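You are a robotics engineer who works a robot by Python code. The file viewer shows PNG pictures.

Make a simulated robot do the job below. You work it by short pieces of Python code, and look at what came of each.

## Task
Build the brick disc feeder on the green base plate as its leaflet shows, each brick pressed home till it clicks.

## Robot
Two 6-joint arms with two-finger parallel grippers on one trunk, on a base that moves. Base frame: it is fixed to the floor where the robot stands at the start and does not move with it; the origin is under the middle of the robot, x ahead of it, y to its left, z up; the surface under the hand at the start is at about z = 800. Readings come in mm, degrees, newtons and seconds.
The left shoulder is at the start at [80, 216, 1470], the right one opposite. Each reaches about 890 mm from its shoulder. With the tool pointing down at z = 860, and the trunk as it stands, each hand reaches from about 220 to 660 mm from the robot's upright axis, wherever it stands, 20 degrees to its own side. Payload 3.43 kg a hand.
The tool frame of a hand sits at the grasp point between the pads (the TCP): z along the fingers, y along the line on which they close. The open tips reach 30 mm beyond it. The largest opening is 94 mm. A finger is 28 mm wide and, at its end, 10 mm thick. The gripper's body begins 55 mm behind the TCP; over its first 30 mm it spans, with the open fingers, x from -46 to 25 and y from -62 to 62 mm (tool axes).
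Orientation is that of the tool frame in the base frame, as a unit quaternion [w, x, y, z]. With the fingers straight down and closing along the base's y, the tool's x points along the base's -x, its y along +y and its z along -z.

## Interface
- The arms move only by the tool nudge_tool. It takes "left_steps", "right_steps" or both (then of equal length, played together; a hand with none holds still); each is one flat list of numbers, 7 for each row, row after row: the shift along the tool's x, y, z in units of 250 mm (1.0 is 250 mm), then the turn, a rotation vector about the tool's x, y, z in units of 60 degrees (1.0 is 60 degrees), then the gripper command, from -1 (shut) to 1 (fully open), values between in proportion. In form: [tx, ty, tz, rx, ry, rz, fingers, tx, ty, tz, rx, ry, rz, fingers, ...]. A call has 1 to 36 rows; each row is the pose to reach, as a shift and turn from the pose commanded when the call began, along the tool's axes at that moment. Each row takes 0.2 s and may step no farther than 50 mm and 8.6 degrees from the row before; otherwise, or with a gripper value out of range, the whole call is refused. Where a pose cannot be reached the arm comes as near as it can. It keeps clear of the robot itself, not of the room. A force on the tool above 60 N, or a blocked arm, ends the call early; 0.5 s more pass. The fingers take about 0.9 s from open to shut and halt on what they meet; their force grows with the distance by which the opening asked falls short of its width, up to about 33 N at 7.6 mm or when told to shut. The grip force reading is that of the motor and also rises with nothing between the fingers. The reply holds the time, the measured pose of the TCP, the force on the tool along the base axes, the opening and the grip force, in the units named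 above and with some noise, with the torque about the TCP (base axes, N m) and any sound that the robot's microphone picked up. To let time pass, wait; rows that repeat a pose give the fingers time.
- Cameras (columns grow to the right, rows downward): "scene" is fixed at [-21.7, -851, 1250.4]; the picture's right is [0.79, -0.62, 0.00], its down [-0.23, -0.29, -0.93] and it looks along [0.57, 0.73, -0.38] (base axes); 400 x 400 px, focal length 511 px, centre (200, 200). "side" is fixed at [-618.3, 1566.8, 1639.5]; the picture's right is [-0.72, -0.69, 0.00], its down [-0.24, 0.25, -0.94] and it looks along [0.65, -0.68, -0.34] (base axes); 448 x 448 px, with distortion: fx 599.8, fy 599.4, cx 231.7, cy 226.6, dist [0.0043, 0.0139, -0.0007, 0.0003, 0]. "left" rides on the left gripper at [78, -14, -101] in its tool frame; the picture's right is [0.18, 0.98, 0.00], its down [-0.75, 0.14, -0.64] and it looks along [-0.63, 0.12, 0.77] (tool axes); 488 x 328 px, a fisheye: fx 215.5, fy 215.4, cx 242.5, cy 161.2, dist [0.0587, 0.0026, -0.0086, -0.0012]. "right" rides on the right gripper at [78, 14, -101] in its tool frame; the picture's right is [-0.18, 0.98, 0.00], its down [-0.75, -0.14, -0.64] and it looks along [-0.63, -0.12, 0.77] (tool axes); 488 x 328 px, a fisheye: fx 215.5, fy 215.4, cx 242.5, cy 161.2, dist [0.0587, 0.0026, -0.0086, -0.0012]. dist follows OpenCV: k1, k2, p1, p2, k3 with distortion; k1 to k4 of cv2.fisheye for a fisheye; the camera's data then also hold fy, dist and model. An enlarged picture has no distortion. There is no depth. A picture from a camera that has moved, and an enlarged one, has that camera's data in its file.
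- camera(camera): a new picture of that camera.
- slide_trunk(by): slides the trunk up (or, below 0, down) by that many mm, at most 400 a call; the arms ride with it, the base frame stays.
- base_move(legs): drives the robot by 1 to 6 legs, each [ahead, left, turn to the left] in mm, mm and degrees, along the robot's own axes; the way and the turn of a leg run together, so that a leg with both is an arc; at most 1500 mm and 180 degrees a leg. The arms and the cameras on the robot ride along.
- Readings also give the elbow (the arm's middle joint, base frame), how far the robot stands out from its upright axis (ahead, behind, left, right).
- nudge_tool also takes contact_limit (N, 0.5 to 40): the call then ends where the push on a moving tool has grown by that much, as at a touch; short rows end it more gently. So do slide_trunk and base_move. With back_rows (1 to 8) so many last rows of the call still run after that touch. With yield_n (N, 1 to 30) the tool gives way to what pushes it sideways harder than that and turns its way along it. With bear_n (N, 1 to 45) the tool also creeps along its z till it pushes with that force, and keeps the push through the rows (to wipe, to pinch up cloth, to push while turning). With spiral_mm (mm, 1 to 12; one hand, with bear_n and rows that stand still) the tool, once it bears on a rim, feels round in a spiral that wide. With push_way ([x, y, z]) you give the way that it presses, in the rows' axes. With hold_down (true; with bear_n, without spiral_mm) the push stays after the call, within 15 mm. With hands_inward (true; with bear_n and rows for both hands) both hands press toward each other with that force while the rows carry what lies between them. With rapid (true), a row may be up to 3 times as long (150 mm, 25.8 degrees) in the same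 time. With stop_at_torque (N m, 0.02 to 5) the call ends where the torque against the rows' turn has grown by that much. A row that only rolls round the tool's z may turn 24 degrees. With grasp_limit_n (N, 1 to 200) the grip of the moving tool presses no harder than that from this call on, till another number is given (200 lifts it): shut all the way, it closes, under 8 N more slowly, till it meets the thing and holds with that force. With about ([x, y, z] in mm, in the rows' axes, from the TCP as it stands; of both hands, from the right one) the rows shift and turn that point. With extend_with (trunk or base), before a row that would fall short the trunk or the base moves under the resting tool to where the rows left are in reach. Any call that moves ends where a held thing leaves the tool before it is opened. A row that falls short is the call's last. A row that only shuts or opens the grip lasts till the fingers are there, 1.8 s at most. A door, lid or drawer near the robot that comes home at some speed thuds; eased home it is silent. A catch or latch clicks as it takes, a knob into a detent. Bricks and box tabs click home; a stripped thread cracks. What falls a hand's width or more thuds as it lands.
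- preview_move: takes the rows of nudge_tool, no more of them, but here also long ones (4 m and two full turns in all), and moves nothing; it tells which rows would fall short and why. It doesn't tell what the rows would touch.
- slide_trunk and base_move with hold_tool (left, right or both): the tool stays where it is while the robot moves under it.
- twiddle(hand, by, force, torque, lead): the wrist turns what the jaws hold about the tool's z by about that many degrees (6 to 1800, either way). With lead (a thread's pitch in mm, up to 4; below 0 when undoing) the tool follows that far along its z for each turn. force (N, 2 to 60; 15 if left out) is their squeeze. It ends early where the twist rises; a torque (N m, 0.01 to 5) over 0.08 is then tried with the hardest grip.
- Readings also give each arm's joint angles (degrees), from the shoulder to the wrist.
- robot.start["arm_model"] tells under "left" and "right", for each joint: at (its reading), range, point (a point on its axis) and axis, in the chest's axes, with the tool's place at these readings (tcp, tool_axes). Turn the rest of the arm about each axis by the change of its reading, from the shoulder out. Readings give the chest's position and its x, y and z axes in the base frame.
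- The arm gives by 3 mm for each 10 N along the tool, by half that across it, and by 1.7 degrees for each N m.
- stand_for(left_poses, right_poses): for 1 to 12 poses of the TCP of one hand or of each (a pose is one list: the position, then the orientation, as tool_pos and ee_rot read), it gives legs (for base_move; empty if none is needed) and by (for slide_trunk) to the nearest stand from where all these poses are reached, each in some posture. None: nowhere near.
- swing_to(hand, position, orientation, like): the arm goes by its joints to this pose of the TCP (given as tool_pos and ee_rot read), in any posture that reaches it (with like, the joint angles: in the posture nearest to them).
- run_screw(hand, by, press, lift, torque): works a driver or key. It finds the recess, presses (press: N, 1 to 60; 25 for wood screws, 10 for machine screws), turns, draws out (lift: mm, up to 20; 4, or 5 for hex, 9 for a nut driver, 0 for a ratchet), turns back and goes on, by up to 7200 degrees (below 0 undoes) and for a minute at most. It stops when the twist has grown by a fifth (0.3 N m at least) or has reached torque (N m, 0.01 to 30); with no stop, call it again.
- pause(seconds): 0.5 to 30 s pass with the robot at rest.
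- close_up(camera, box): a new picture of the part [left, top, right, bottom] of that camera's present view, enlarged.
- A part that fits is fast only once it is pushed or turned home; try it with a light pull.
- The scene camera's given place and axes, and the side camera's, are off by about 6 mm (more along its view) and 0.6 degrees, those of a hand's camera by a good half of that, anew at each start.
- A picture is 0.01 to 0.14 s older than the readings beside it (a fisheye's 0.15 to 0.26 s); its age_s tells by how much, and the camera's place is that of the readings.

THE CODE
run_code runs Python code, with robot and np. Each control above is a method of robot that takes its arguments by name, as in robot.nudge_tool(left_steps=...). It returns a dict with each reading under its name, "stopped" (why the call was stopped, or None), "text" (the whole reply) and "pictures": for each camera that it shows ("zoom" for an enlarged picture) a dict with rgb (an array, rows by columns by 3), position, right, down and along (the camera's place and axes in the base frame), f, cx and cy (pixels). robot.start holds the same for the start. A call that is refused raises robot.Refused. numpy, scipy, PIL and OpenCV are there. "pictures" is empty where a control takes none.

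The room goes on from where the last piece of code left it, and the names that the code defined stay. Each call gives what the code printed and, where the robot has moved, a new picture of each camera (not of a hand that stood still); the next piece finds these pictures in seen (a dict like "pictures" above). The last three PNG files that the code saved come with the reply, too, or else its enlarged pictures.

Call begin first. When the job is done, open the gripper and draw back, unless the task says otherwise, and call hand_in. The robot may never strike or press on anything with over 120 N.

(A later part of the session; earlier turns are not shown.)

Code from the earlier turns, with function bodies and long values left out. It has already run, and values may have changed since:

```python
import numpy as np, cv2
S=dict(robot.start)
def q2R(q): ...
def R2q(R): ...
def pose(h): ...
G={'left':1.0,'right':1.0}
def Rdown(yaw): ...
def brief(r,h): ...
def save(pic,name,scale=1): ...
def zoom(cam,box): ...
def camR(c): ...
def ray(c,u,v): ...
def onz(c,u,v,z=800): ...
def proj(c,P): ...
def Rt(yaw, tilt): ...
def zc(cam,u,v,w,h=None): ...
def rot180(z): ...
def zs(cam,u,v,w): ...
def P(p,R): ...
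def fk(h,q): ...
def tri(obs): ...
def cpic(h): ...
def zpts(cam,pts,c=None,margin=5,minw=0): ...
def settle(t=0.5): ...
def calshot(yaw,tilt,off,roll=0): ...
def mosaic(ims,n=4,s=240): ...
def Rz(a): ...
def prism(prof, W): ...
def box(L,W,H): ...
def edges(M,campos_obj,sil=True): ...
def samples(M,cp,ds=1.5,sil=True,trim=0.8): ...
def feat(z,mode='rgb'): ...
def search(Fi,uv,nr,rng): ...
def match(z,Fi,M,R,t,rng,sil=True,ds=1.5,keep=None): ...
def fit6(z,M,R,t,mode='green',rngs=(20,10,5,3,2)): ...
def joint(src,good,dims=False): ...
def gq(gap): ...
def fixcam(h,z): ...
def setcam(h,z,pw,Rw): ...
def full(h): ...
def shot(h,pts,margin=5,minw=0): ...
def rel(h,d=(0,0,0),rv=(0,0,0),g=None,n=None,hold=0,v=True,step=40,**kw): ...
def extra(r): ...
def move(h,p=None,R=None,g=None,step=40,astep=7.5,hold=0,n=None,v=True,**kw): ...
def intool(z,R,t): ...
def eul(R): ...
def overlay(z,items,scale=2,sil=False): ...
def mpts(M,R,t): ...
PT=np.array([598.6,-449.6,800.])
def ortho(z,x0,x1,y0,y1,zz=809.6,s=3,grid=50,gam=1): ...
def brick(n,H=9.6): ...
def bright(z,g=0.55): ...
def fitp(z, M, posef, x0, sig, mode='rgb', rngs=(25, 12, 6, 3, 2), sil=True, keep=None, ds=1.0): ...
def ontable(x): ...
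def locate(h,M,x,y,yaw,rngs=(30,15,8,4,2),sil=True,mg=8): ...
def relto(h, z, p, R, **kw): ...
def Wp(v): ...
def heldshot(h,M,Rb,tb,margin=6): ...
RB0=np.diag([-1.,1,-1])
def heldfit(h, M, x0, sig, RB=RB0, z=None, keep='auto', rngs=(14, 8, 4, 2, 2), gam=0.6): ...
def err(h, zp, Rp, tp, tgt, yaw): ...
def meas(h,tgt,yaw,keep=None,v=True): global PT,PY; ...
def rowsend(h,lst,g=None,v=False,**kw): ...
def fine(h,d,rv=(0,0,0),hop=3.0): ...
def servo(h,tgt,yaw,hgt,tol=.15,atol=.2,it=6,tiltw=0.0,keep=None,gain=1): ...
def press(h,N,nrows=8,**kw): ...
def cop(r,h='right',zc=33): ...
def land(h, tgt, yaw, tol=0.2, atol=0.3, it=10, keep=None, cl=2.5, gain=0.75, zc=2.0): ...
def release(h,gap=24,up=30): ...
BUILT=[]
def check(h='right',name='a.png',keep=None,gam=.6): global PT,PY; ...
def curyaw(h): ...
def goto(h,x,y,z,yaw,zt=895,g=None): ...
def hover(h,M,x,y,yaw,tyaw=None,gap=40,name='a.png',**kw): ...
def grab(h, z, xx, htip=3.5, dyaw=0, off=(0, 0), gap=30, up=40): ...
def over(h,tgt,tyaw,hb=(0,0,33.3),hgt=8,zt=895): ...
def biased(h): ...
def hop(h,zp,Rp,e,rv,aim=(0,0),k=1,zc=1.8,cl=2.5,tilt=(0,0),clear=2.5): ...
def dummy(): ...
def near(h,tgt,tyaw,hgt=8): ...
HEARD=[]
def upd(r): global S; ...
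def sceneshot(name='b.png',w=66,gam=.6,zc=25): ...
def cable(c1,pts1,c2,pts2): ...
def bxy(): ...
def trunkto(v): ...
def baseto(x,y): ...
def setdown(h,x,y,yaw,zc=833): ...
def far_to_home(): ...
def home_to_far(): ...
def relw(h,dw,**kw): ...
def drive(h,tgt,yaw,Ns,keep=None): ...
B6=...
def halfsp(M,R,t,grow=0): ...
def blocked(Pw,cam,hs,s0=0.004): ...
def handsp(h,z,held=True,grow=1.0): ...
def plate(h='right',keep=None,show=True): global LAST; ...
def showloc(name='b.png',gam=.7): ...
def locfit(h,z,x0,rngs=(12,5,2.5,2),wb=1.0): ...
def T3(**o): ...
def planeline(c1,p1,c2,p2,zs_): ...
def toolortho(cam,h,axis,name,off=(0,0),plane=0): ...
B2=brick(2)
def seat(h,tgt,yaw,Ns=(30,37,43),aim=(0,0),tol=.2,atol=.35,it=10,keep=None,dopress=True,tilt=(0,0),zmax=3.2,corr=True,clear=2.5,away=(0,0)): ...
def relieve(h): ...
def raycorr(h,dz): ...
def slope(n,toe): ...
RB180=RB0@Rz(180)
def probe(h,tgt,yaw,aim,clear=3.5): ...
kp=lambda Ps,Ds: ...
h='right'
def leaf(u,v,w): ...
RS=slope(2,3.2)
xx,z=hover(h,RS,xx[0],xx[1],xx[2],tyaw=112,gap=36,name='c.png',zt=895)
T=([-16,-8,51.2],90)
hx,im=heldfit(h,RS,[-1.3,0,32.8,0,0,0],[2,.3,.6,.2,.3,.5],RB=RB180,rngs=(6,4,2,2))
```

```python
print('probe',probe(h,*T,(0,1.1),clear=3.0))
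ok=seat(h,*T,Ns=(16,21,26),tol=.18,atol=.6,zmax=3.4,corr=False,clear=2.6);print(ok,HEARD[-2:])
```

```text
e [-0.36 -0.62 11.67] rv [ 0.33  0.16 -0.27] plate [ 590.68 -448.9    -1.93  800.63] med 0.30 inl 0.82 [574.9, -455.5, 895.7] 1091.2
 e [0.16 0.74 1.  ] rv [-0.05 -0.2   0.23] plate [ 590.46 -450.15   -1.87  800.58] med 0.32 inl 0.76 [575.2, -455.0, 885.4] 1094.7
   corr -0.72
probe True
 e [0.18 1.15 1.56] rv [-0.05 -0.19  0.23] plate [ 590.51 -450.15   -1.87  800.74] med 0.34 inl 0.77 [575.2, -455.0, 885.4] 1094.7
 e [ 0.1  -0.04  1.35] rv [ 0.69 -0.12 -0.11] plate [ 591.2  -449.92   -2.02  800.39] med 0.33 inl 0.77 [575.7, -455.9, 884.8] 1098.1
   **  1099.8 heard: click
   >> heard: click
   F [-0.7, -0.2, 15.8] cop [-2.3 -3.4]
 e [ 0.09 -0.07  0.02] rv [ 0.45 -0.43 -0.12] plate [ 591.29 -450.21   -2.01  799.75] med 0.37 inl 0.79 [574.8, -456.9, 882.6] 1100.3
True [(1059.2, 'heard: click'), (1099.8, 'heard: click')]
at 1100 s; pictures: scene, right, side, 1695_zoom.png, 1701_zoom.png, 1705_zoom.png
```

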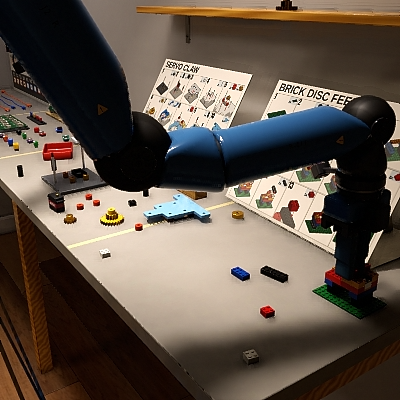

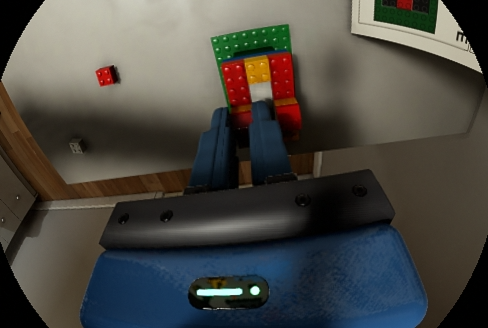

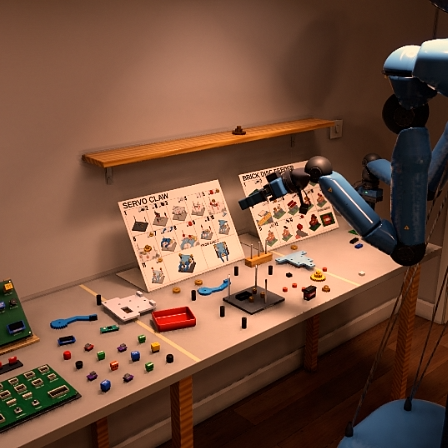

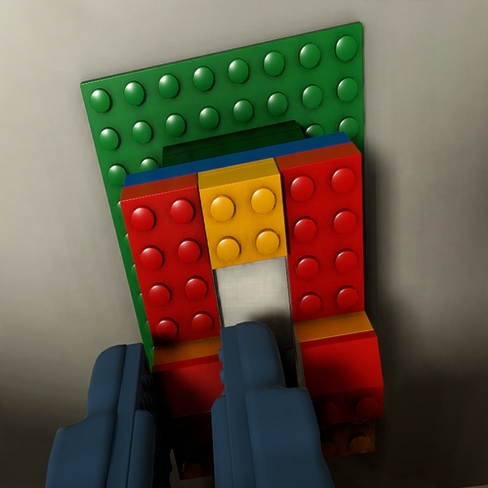

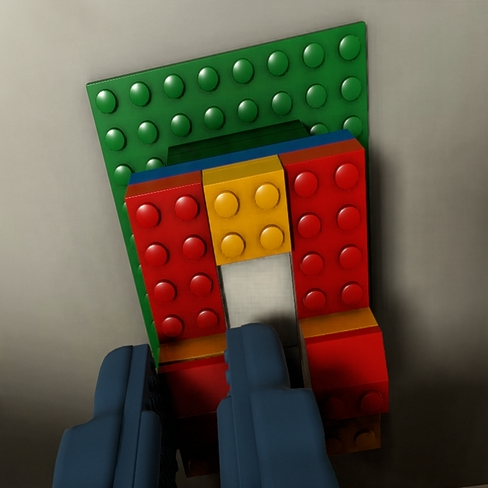

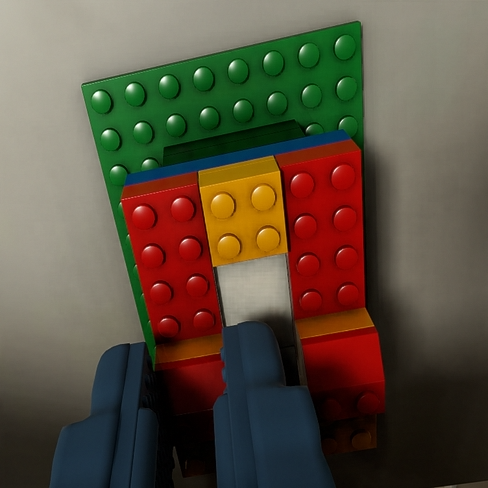

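```python
release('right',gap=21); BUILT.append((RS,*T)); rel('right',(0,0,-10),g=gq(60),v=False); check(name='b.png')
move(h,[480,-460,915],Rdown(-100),g=gq(40),v=False)
xx,z=hover(h,B2,366.8,-461.5,-106,tyaw=-106,gap=40,name='a.png',zt=895);print(xx)
```

```text
released [-0.7, 0.4, 1.0] [0.2, -0.5, -0.3] 20.5
plate [ 589.91 -449.73   -1.95  800.23   -0.05   -0.01] med 0.42 inl 0.80 sd [0.02 0.03 0.03 0.07 0.03 0.02]
located [ 366.56 -461.5  -106.11  800.27] med 0.23 inl 0.76
[ 366.56192943 -461.49531015 -106.10680192  800.26886569]
at 1109 s; pictures: scene, right, side, b.png, a.png
```

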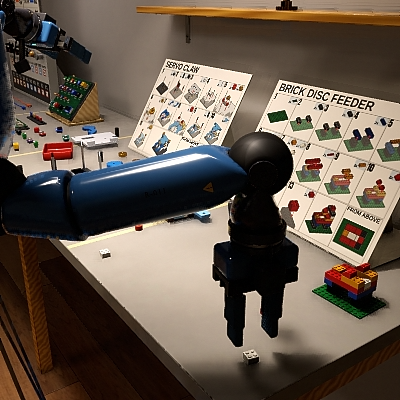

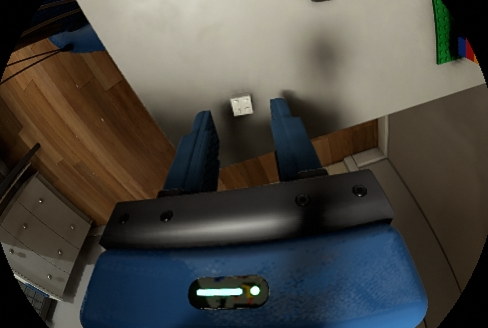

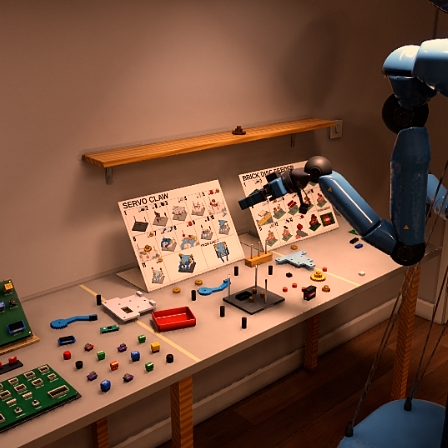

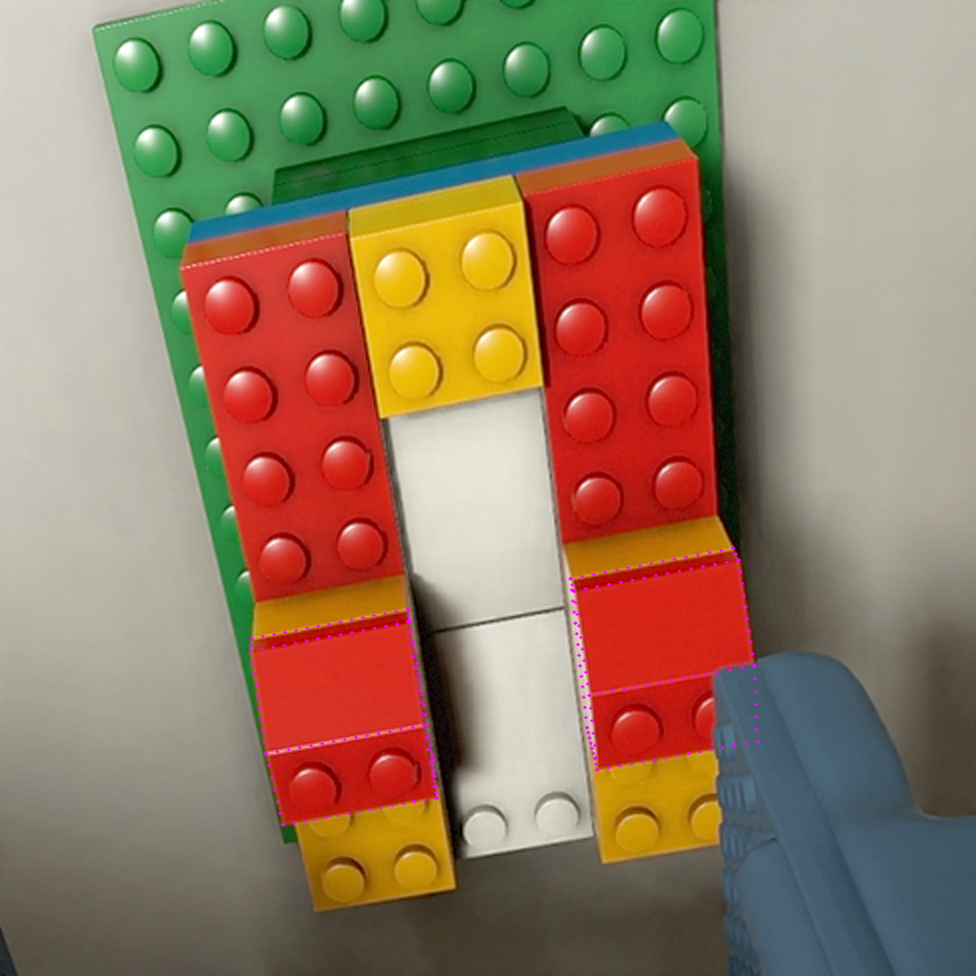

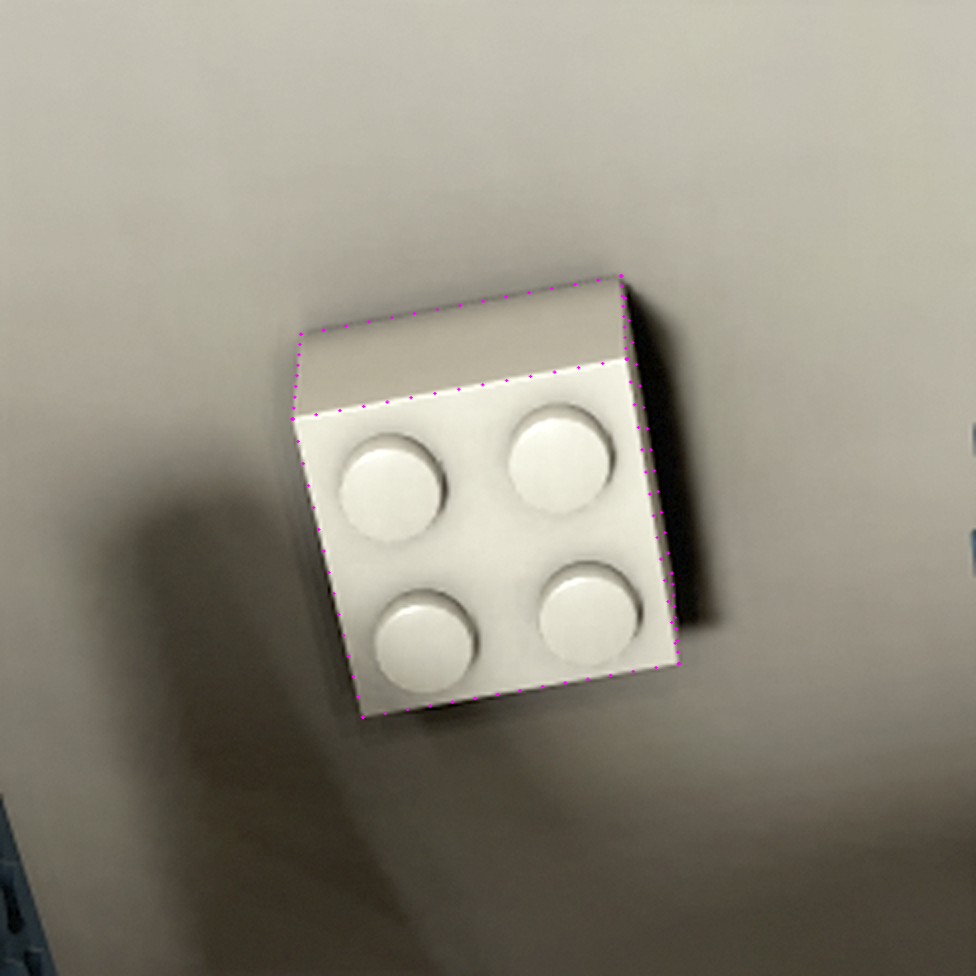

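```python
grab(h,z,xx,htip=2.8,dyaw=0,off=(8.0,0),gap=30)
T=([16,-24,51.2],-90)
move(h,[470,-470,912],Rdown(-95),v=False)
over(h,T[0],-90,hb=(7.7,0,33),hgt=17,zt=920)
hx,im=heldfit(h,B2,[7.7,0,33.0,0,0,0],[2,.3,.6,.2,.3,.5],RB=RB0);save(im,'a.png');biased(h)
meas(h,*T);showloc('b.png')
```

```text
touch [364.7, -469.4, 830.5] True
grip 14.8 33.0 [-0.5, 0.5, 1.2]
lifted 14.8 [0.1, 1.0, 0.1]
held [ 8.68  0.02 32.82 -0.06 -0.18 -0.25] med 0.65 inl 0.62 sd [0.08 0.04 0.18 0.17 0.29 0.19]
 e [-0.18  1.26 14.58] rv [-0.17 -0.34  0.24] plate [ 590.2  -449.67   -1.99  800.99] med 0.45 inl 0.79 [604.5, -480.7, 899.3] 1120.1
at 1120 s; pictures: scene, right, side, a.png, b.png
```

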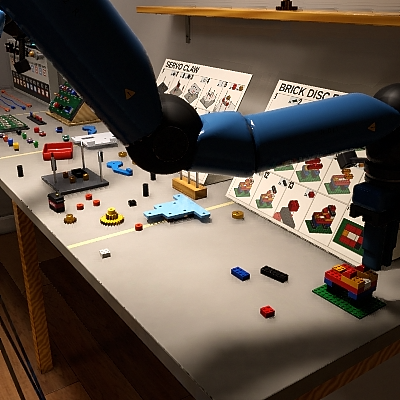

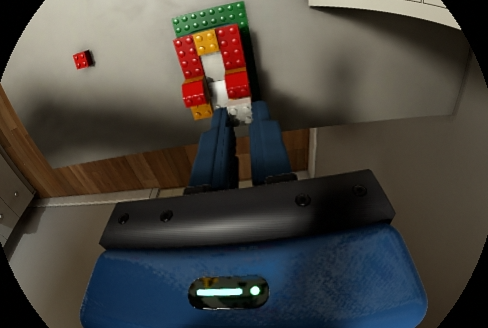

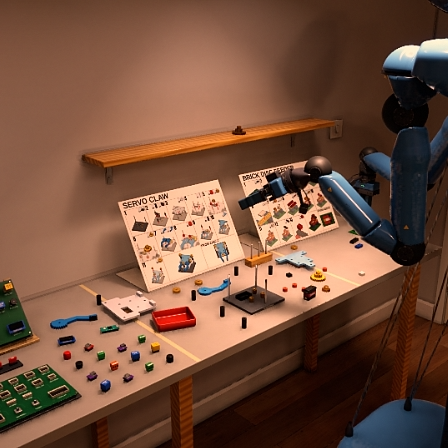

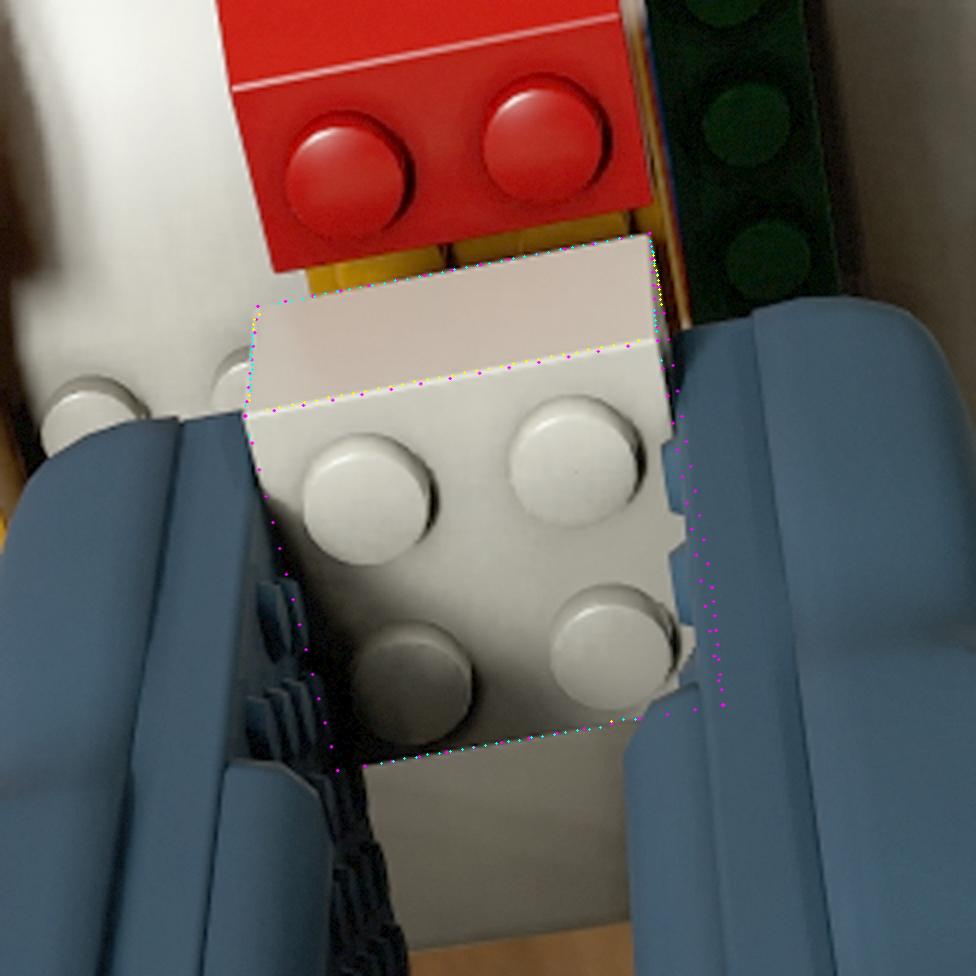

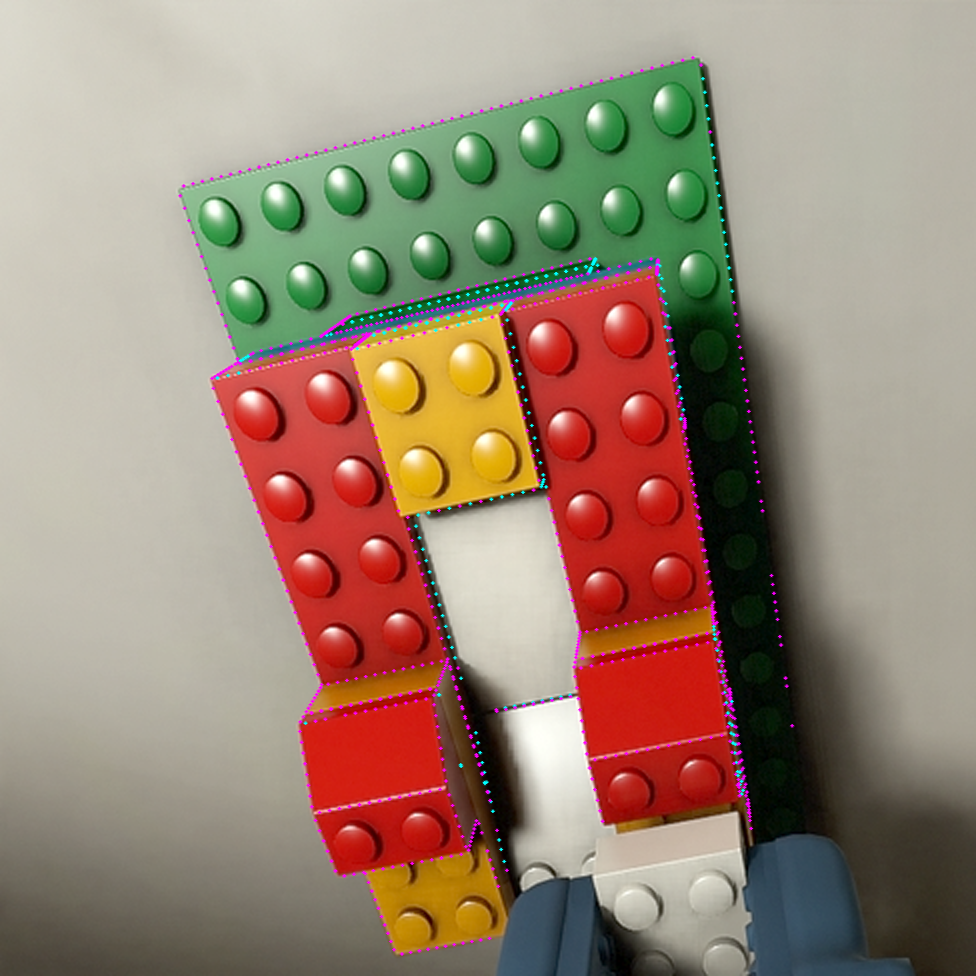

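```python
def lower(h,T,aim,hgt=13,depth=16):
    servo(h,np.array(T[0])+[aim[0],aim[1],0],T[1],hgt,tol=.6,atol=.6,it=3)
    r=upd(robot.nudge_tool(**{h+'_steps':[x for k_ in np.arange(1.5,depth+.1,1.5) for x in (0,0,float(k_)/250,0,0,0,G[h])]},contact_limit=2.5));settle(.6)
    zp,Rp,tp,e,rv=meas(h,*T);print('touch',bool(r['stopped']));return e
e=lower(h,T,(0,-1.7))
if e[2]<3:
    print('probe',probe(h,*T,(0,-1.0),clear=2.6))
    ok=seat(h,*T,Ns=(16,21,26),tol=.2,atol=.6,zmax=3.4,corr=False,clear=2.6,aim=(0,-.05));print(ok,HEARD[-2:])
```

```text
e [-0.19  2.96 14.55] rv [-0.17 -0.34  0.24] plate [ 590.21 -449.66   -1.99  801.02] med 0.46 inl 0.79 [604.5, -480.7, 899.3] 1120.1
 e [ 0.86 -0.05 13.77] rv [-0.19 -0.31  0.28] plate [ 590.8  -450.48   -2.04  800.42] med 0.44 inl 0.73 [607.0, -485.2, 898.9] 1121.7
 e [ 0.   -0.35 13.31] rv [ 0.11  0.14 -0.23] plate [ 590.79 -449.3    -2.06  800.23] med 0.49 inl 0.70 [606.2, -484.3, 897.3] 1123.3
 e [ 0.08 -1.61  1.08] rv [ 0.16  0.07 -0.21] plate [ 590.47 -449.52   -2.01  799.92] med 0.46 inl 0.72 [606.3, -484.2, 885.2] 1126.5
touch True
 e [ 0.09 -1.63  1.09] rv [ 0.16  0.07 -0.21] plate [ 590.44 -449.5    -2.    799.91] med 0.49 inl 0.71 [606.3, -484.2, 885.2] 1126.5
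 e [-0.2  -0.92  0.99] rv [-0.36  0.14  0.12] plate [ 590.05 -449.85   -2.11  800.4 ] med 0.44 inl 0.77 [605.6, -483.4, 886.3] 1130.3
   corr -0.73
probe True
 e [-0.14 -0.56  1.69] rv [-0.35  0.14  0.11] plate [ 590.06 -449.85   -2.1   800.43] med 0.44 inl 0.78 [605.6, -483.4, 886.3] 1130.3
 e [ 0.12 -0.06  1.4 ] rv [-0.42  0.17  0.05] plate [ 589.32 -449.57   -2.03  799.95] med 0.44 inl 0.76 [604.4, -482.6, 884.7] 1133.5
   **  1135.5 heard: click
   >> heard: click
   F [-1.7, -0.9, 16.9] cop [-3.2 11.8]
 e [ 0.13 -0.09 -0.08] rv [-0.37 -0.16  0.07] plate [ 591.16 -450.18   -1.98  800.16] med 0.44 inl 0.79 [606.1, -484.1, 883.6] 1136.0
True [(1099.8, 'heard: click'), (1135.5, 'heard: click')]
at 1136 s; pictures: scene, right, side, 1763_zoom.png, 1769_zoom.png, 1773_zoom.png
```

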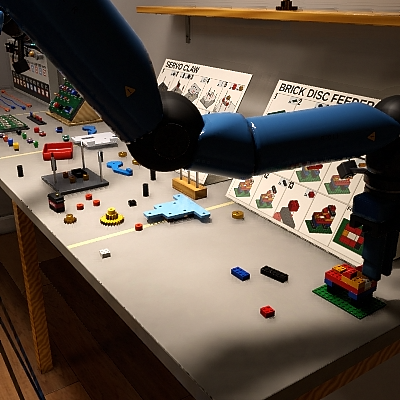

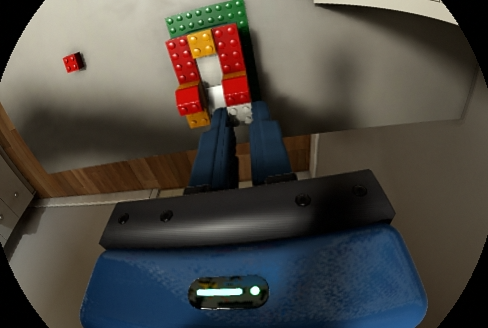

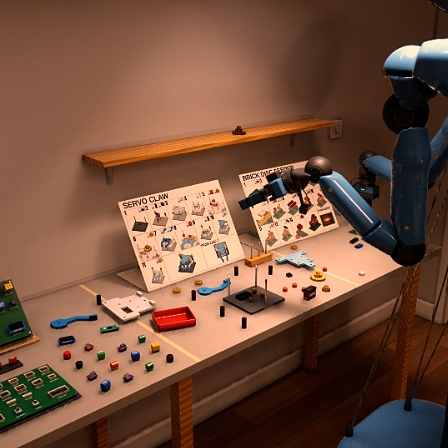

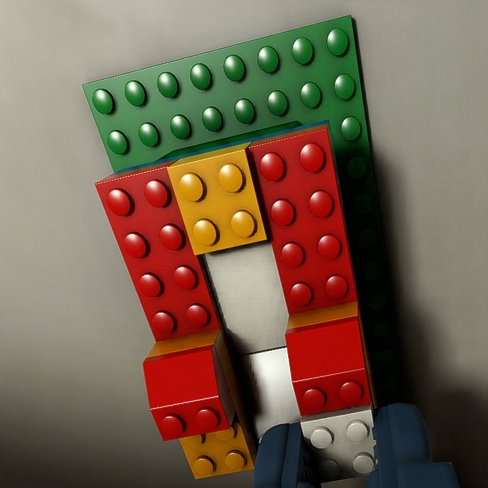

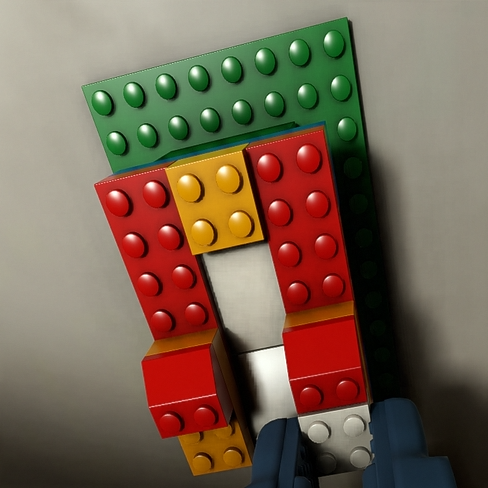

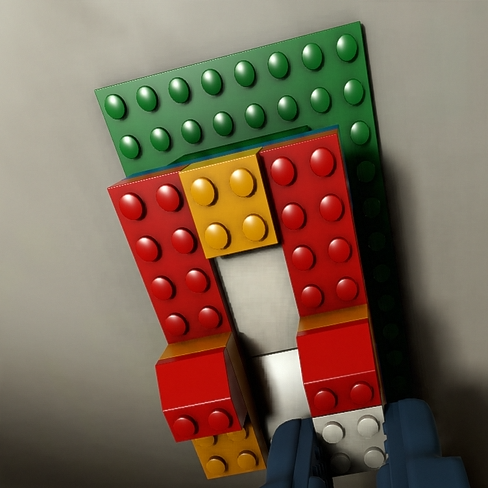

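```python
release('right',gap=21); BUILT.append((B2,*T)); rel('right',(0,0,-10),g=gq(60),v=False); check(name='b.png')
move(h,[520,-330,920],Rdown(-20),v=False)
move(h,[420,-150,900],Rdown(60),g=gq(40),v=False)
xx,z=hover(h,B2,355,-80,84,tyaw=84,gap=40,name='a.png',zt=890);print(xx,S['right_tool_pos'])
```

```text
released [0.5, -0.2, 1.0] [-0.6, 0.0, 0.2] 20.7
plate [ 589.72 -449.35   -2.1   799.59   -0.05    0.03] med 0.45 inl 0.73 sd [0.03 0.02 0.03 0.07 0.03 0.03]
located [354.04 -79.    81.57 800.22] med 0.42 inl 0.79
[354.04442903 -78.99976099  81.57417107 800.22001302] [356.1, -80.4, 866.0]
at 1149 s; pictures: scene, right, side, b.png, a.png
```

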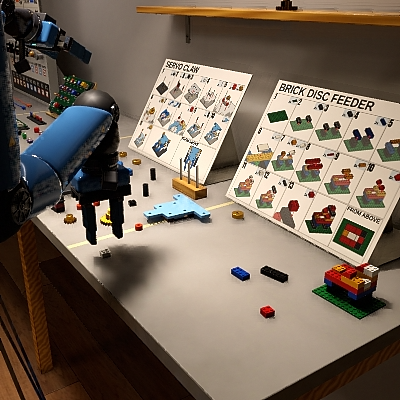

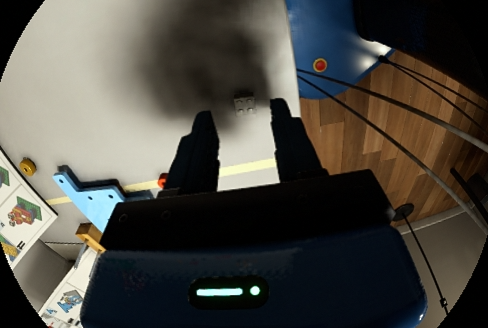

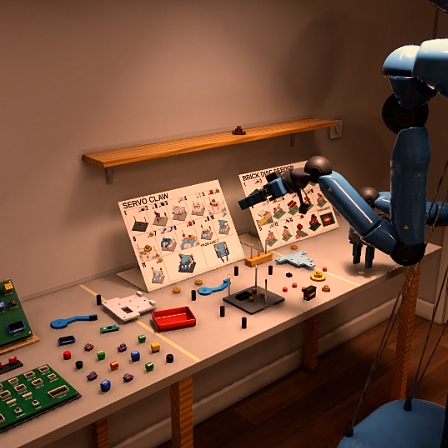

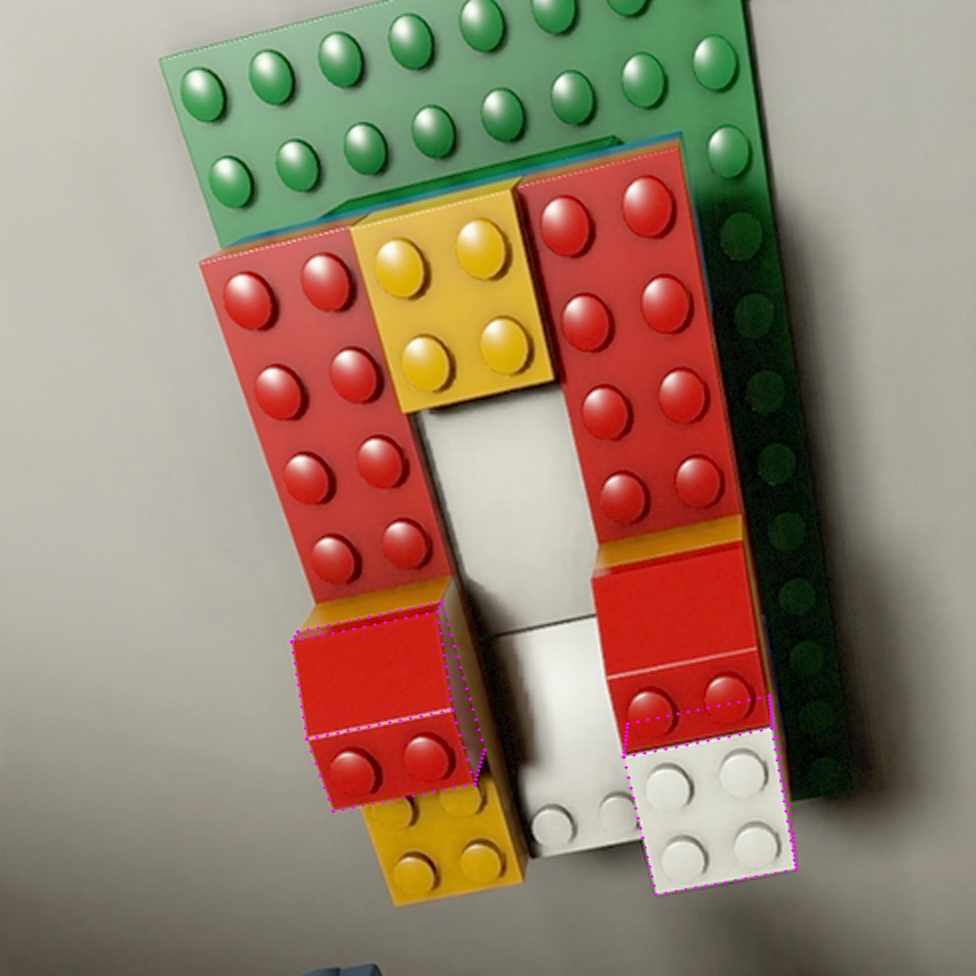

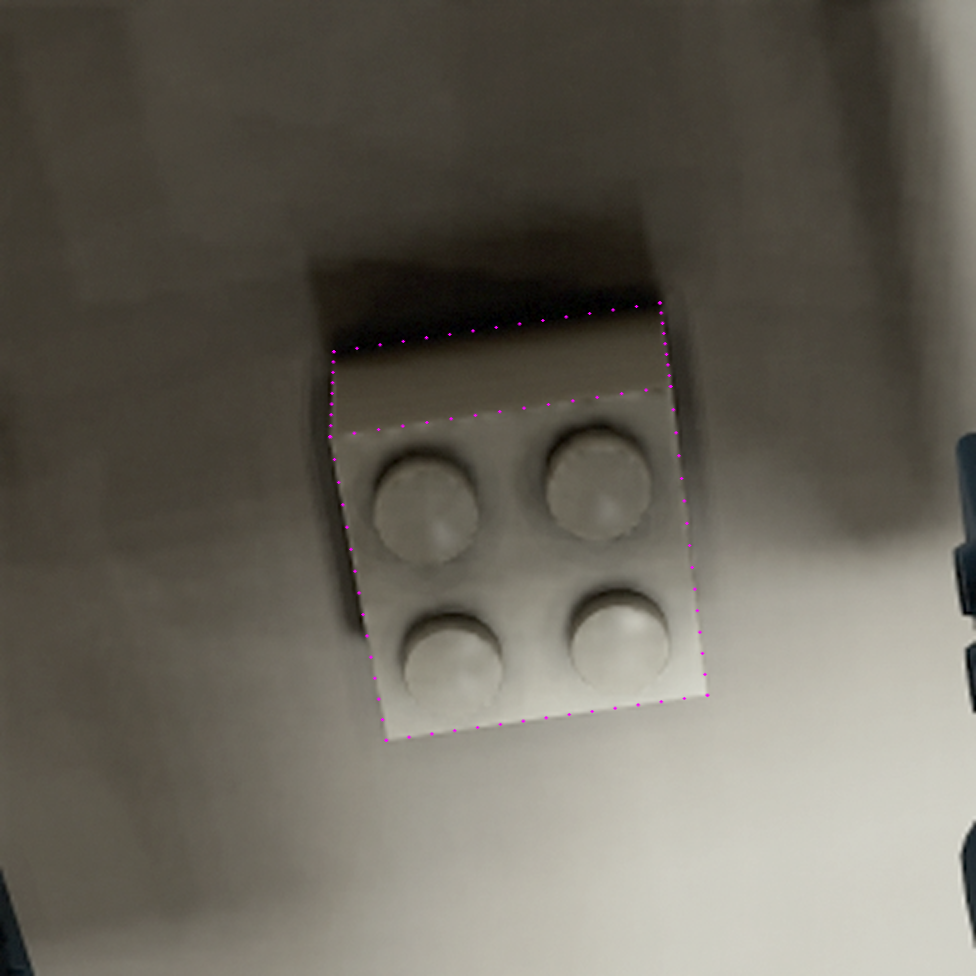

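```python
grab(h,z,xx,htip=2.8,dyaw=0,off=(8.0,0),gap=30)
T=([-16,-24,51.2],-90)
move(h,[420,-150,900],Rdown(50),v=False)
move(h,[480,-300,912],Rdown(-30),v=False)
move(h,[520,-440,920],Rdown(-85),v=False)
over(h,T[0],-90,hb=(8,0,33),hgt=18,zt=922)
hx,im=heldfit(h,B2,[8.0,0,33.0,0,0,0],[2,.3,.6,.2,.3,.5],RB=RB0);save(im,'a.png');biased(h)
meas(h,*T);showloc('b.png')
```

```text
touch [357.2, -72.1, 830.4] True
grip 14.6 32.9 [0.2, 0.2, 0.3]
lifted 14.6 [-0.2, 0.7, -0.2]
held [ 7.47 -0.03 32.64 -0.05 -0.21  0.54] med 0.37 inl 0.65 sd [0.09 0.04 0.18 0.17 0.28 0.18]
 e [-1.4  -0.79 16.03] rv [-0.41  0.04 -0.73] plate [ 589.72 -450.01   -1.95  800.59] med 0.41 inl 0.82 [571.8, -480.6, 900.2] 1164.1
at 1164 s; pictures: scene, right, side, a.png, b.png
```

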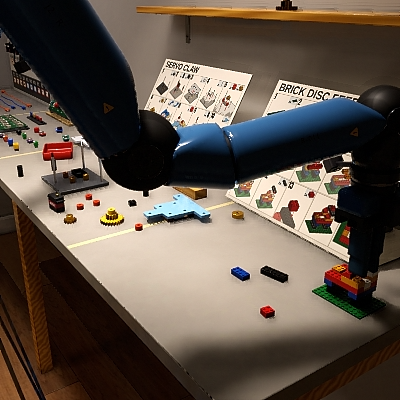

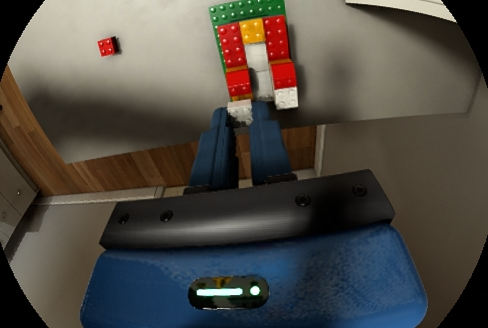

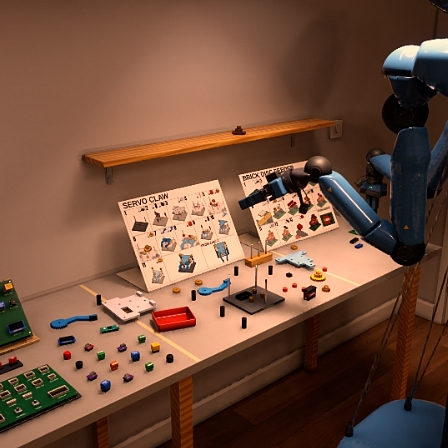

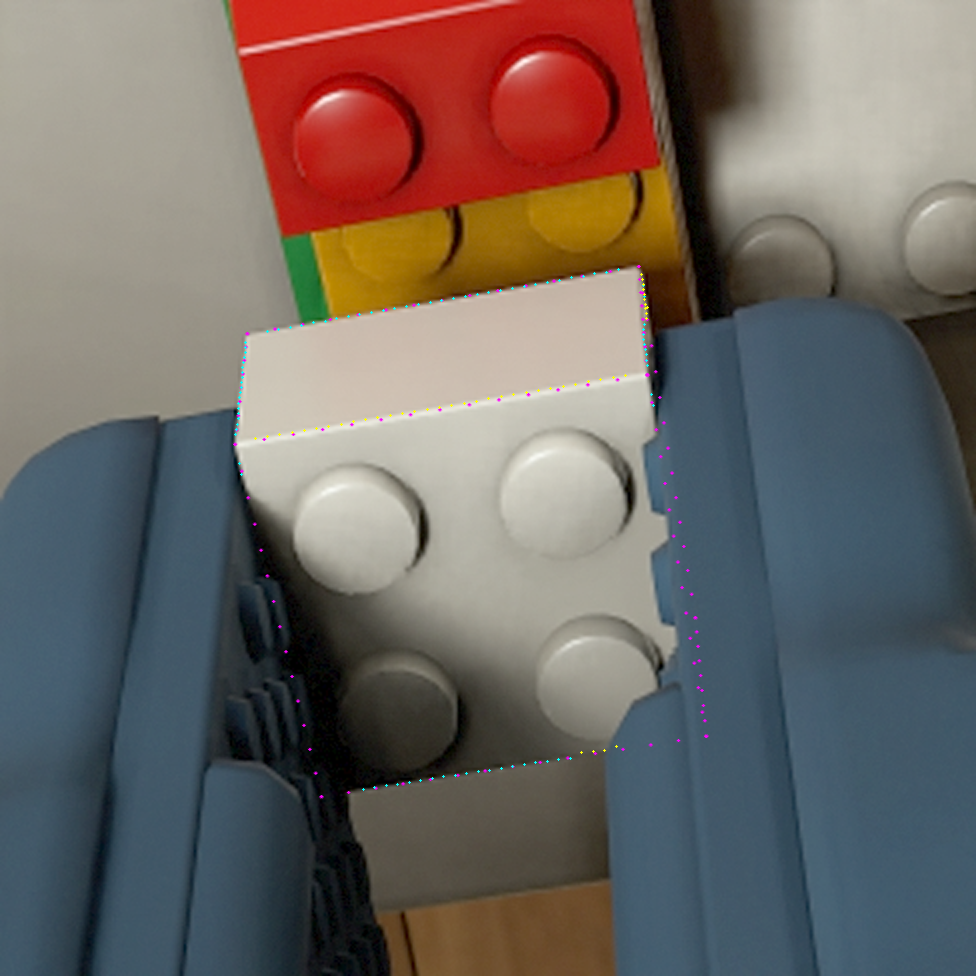

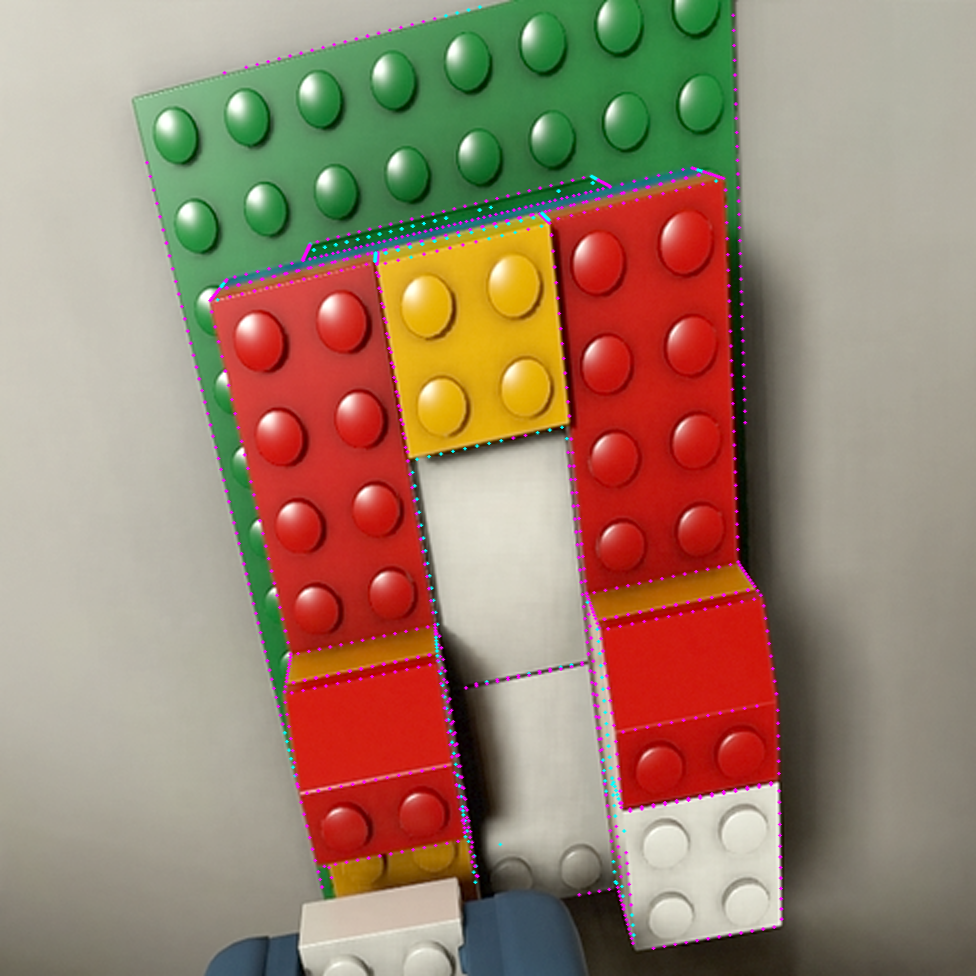

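```python
e=lower(h,T,(0,-1.7))
if e[2]<3:
    print('probe',probe(h,*T,(0,-1.2),clear=2.6))
    ok=seat(h,*T,Ns=(16,21,26),tol=.2,atol=.6,zmax=3.4,corr=False,clear=2.6,aim=(0,-.05));print(ok,HEARD[-2:])
```

```text
e [-1.39  0.91 16.08] rv [-0.41  0.04 -0.72] plate [ 589.7  -450.     -1.96  800.54] med 0.41 inl 0.81 [571.8, -480.6, 900.2] 1164.1
 e [ 0.62 -0.45 13.61] rv [-0.34  0.06  0.28] plate [ 590.36 -450.2    -2.    800.02] med 0.39 inl 0.83 [575.1, -482.6, 897.1] 1165.7
 e [-0.1   0.34 12.39] rv [-0.37  0.08 -0.25] plate [ 589.68 -449.66   -1.88  800.26] med 0.39 inl 0.83 [572.9, -481.9, 897.0] 1167.3
 e [ 0.26 -1.09  2.86] rv [-0.32  0.04 -0.22] plate [ 589.97 -450.69   -1.93  799.06] med 0.34 inl 0.73 [574.0, -482.4, 885.5] 1170.3
touch True
 e [ 0.32 -1.2  10.01] rv [-0.37  0.09  1.12] plate [ 590.54 -450.93   -3.27  791.95] med 1.17 inl 0.42 [574.0, -482.4, 885.5] 1170.3
 e [ 0.59 -1.05  1.48] rv [-0.38 -0.07 -1.04] plate [ 589.42 -450.16   -2.21  799.56] med 0.36 inl 0.79 [572.7, -480.6, 884.8] 1173.3
   corr -0.24
probe True
 e [ 0.62 -0.93  1.7 ] rv [-0.38 -0.06 -1.04] plate [ 589.41 -450.15   -2.21  799.58] med 0.37 inl 0.78 [572.7, -480.6, 884.8] 1173.3
 e [-0.05 -0.23  2.12] rv [-0.3   0.08 -0.18] plate [ 589.01 -450.5    -2.04  798.88] med 0.33 inl 0.78 [572.4, -482.1, 884.9] 1176.8
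   **  1178.6 heard: click
   >> heard: click
   F [-2.9, 0.0, 16.0] cop [1. 5.]
 e [ 0.04 -0.29 -0.45] rv [-0.42 -0.13 -0.22] plate [ 588.93 -450.31   -2.03  799.79] med 0.41 inl 0.83 [572.0, -481.2, 883.1] 1179.1
True [(1135.5, 'heard: click'), (1178.6, 'heard: click')]
at 1179 s; pictures: scene, right, side, 1833_zoom.png, 1839_zoom.png, 1843_zoom.png
```

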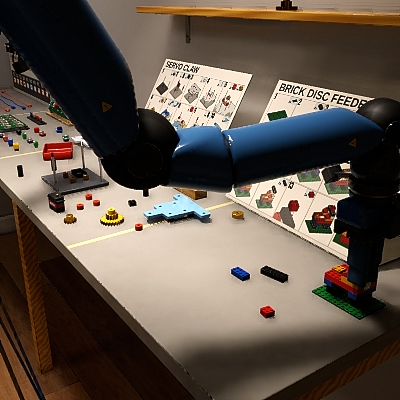

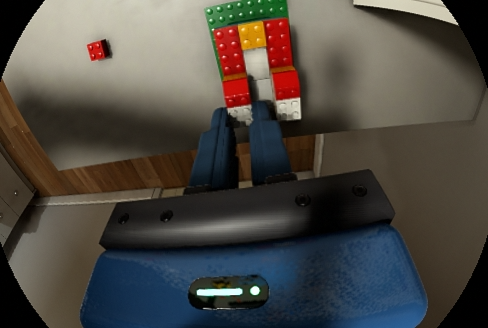

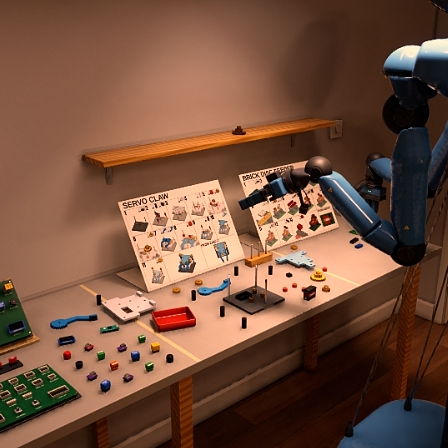

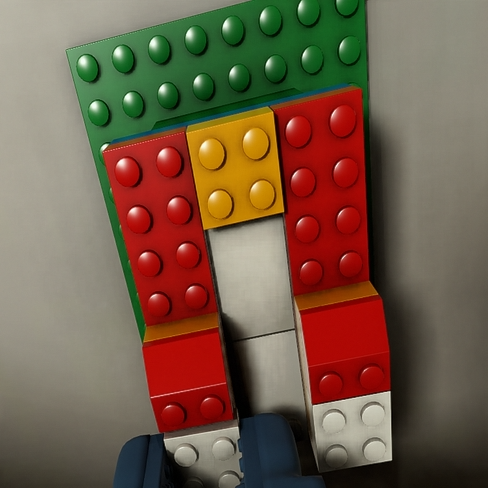

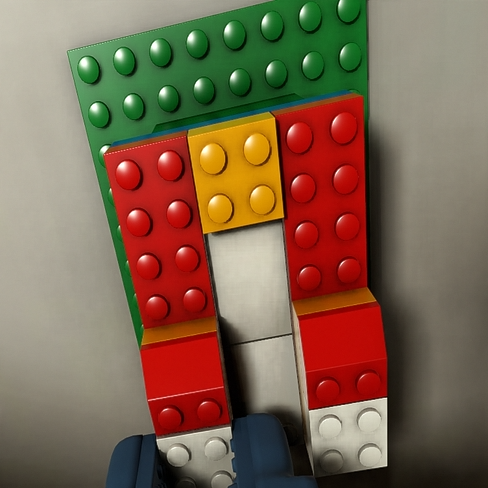

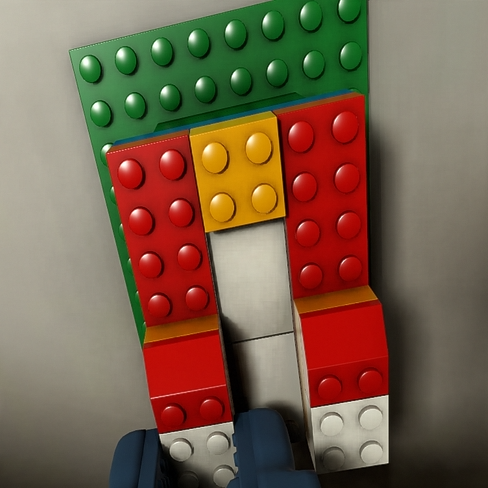

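```python
_plate0=plate
def plate(h='right',keep=None,show=True):
    global LAST,PT
    best=None;P0=PT.copy()
    for d in [(0,0),(0,1),(0,-1),(1,0),(-1,0)]:
        PT=P0+[d[0],d[1],0];out=_plate0(h,keep,show);x,inf=out[3],out[4]
        sc=inf['inl']-.1*max(0,abs(x[3]-800)-1.5)
        if best is None or sc>best[0]: best=(sc,out)
        if abs(x[3]-800)<2 and inf['inl']>.62: break
        print('   refit',x.round(2),round(inf['inl'],2))
    PT=P0;LAST=best[1]
    assert abs(LAST[3][3]-800)<3,'bad plate fit'
    return best[1]
release('right',gap=21); BUILT.append((B2,*T)); rel('right',(0,0,-10),g=gq(60),v=False); check(name='b.png')
move(h,[548,-340,922],Rdown(-81),g=gq(40),v=False)
xx,z=hover(h,B6,548,-327,-81,tyaw=-81,gap=40,name='a.png',zt=900);print(xx,S['right_tool_pos'])
```

```text
released [-1.4, 0.5, 0.3] [-0.4, -0.7, 0.8] 20.4
plate [ 587.58 -450.36   -1.68  799.6    -0.04    0.01] med 0.42 inl 0.80 sd [0.02 0.02 0.03 0.07 0.03 0.03]
located [ 546.37 -328.55  -81.96  800.06] med 0.04 inl 0.94
[ 546.37461294 -328.54591598  -81.95806827  800.0648997 ] [548.2, -326.9, 867.7]
at 1188 s; pictures: scene, right, side, b.png, a.png
```

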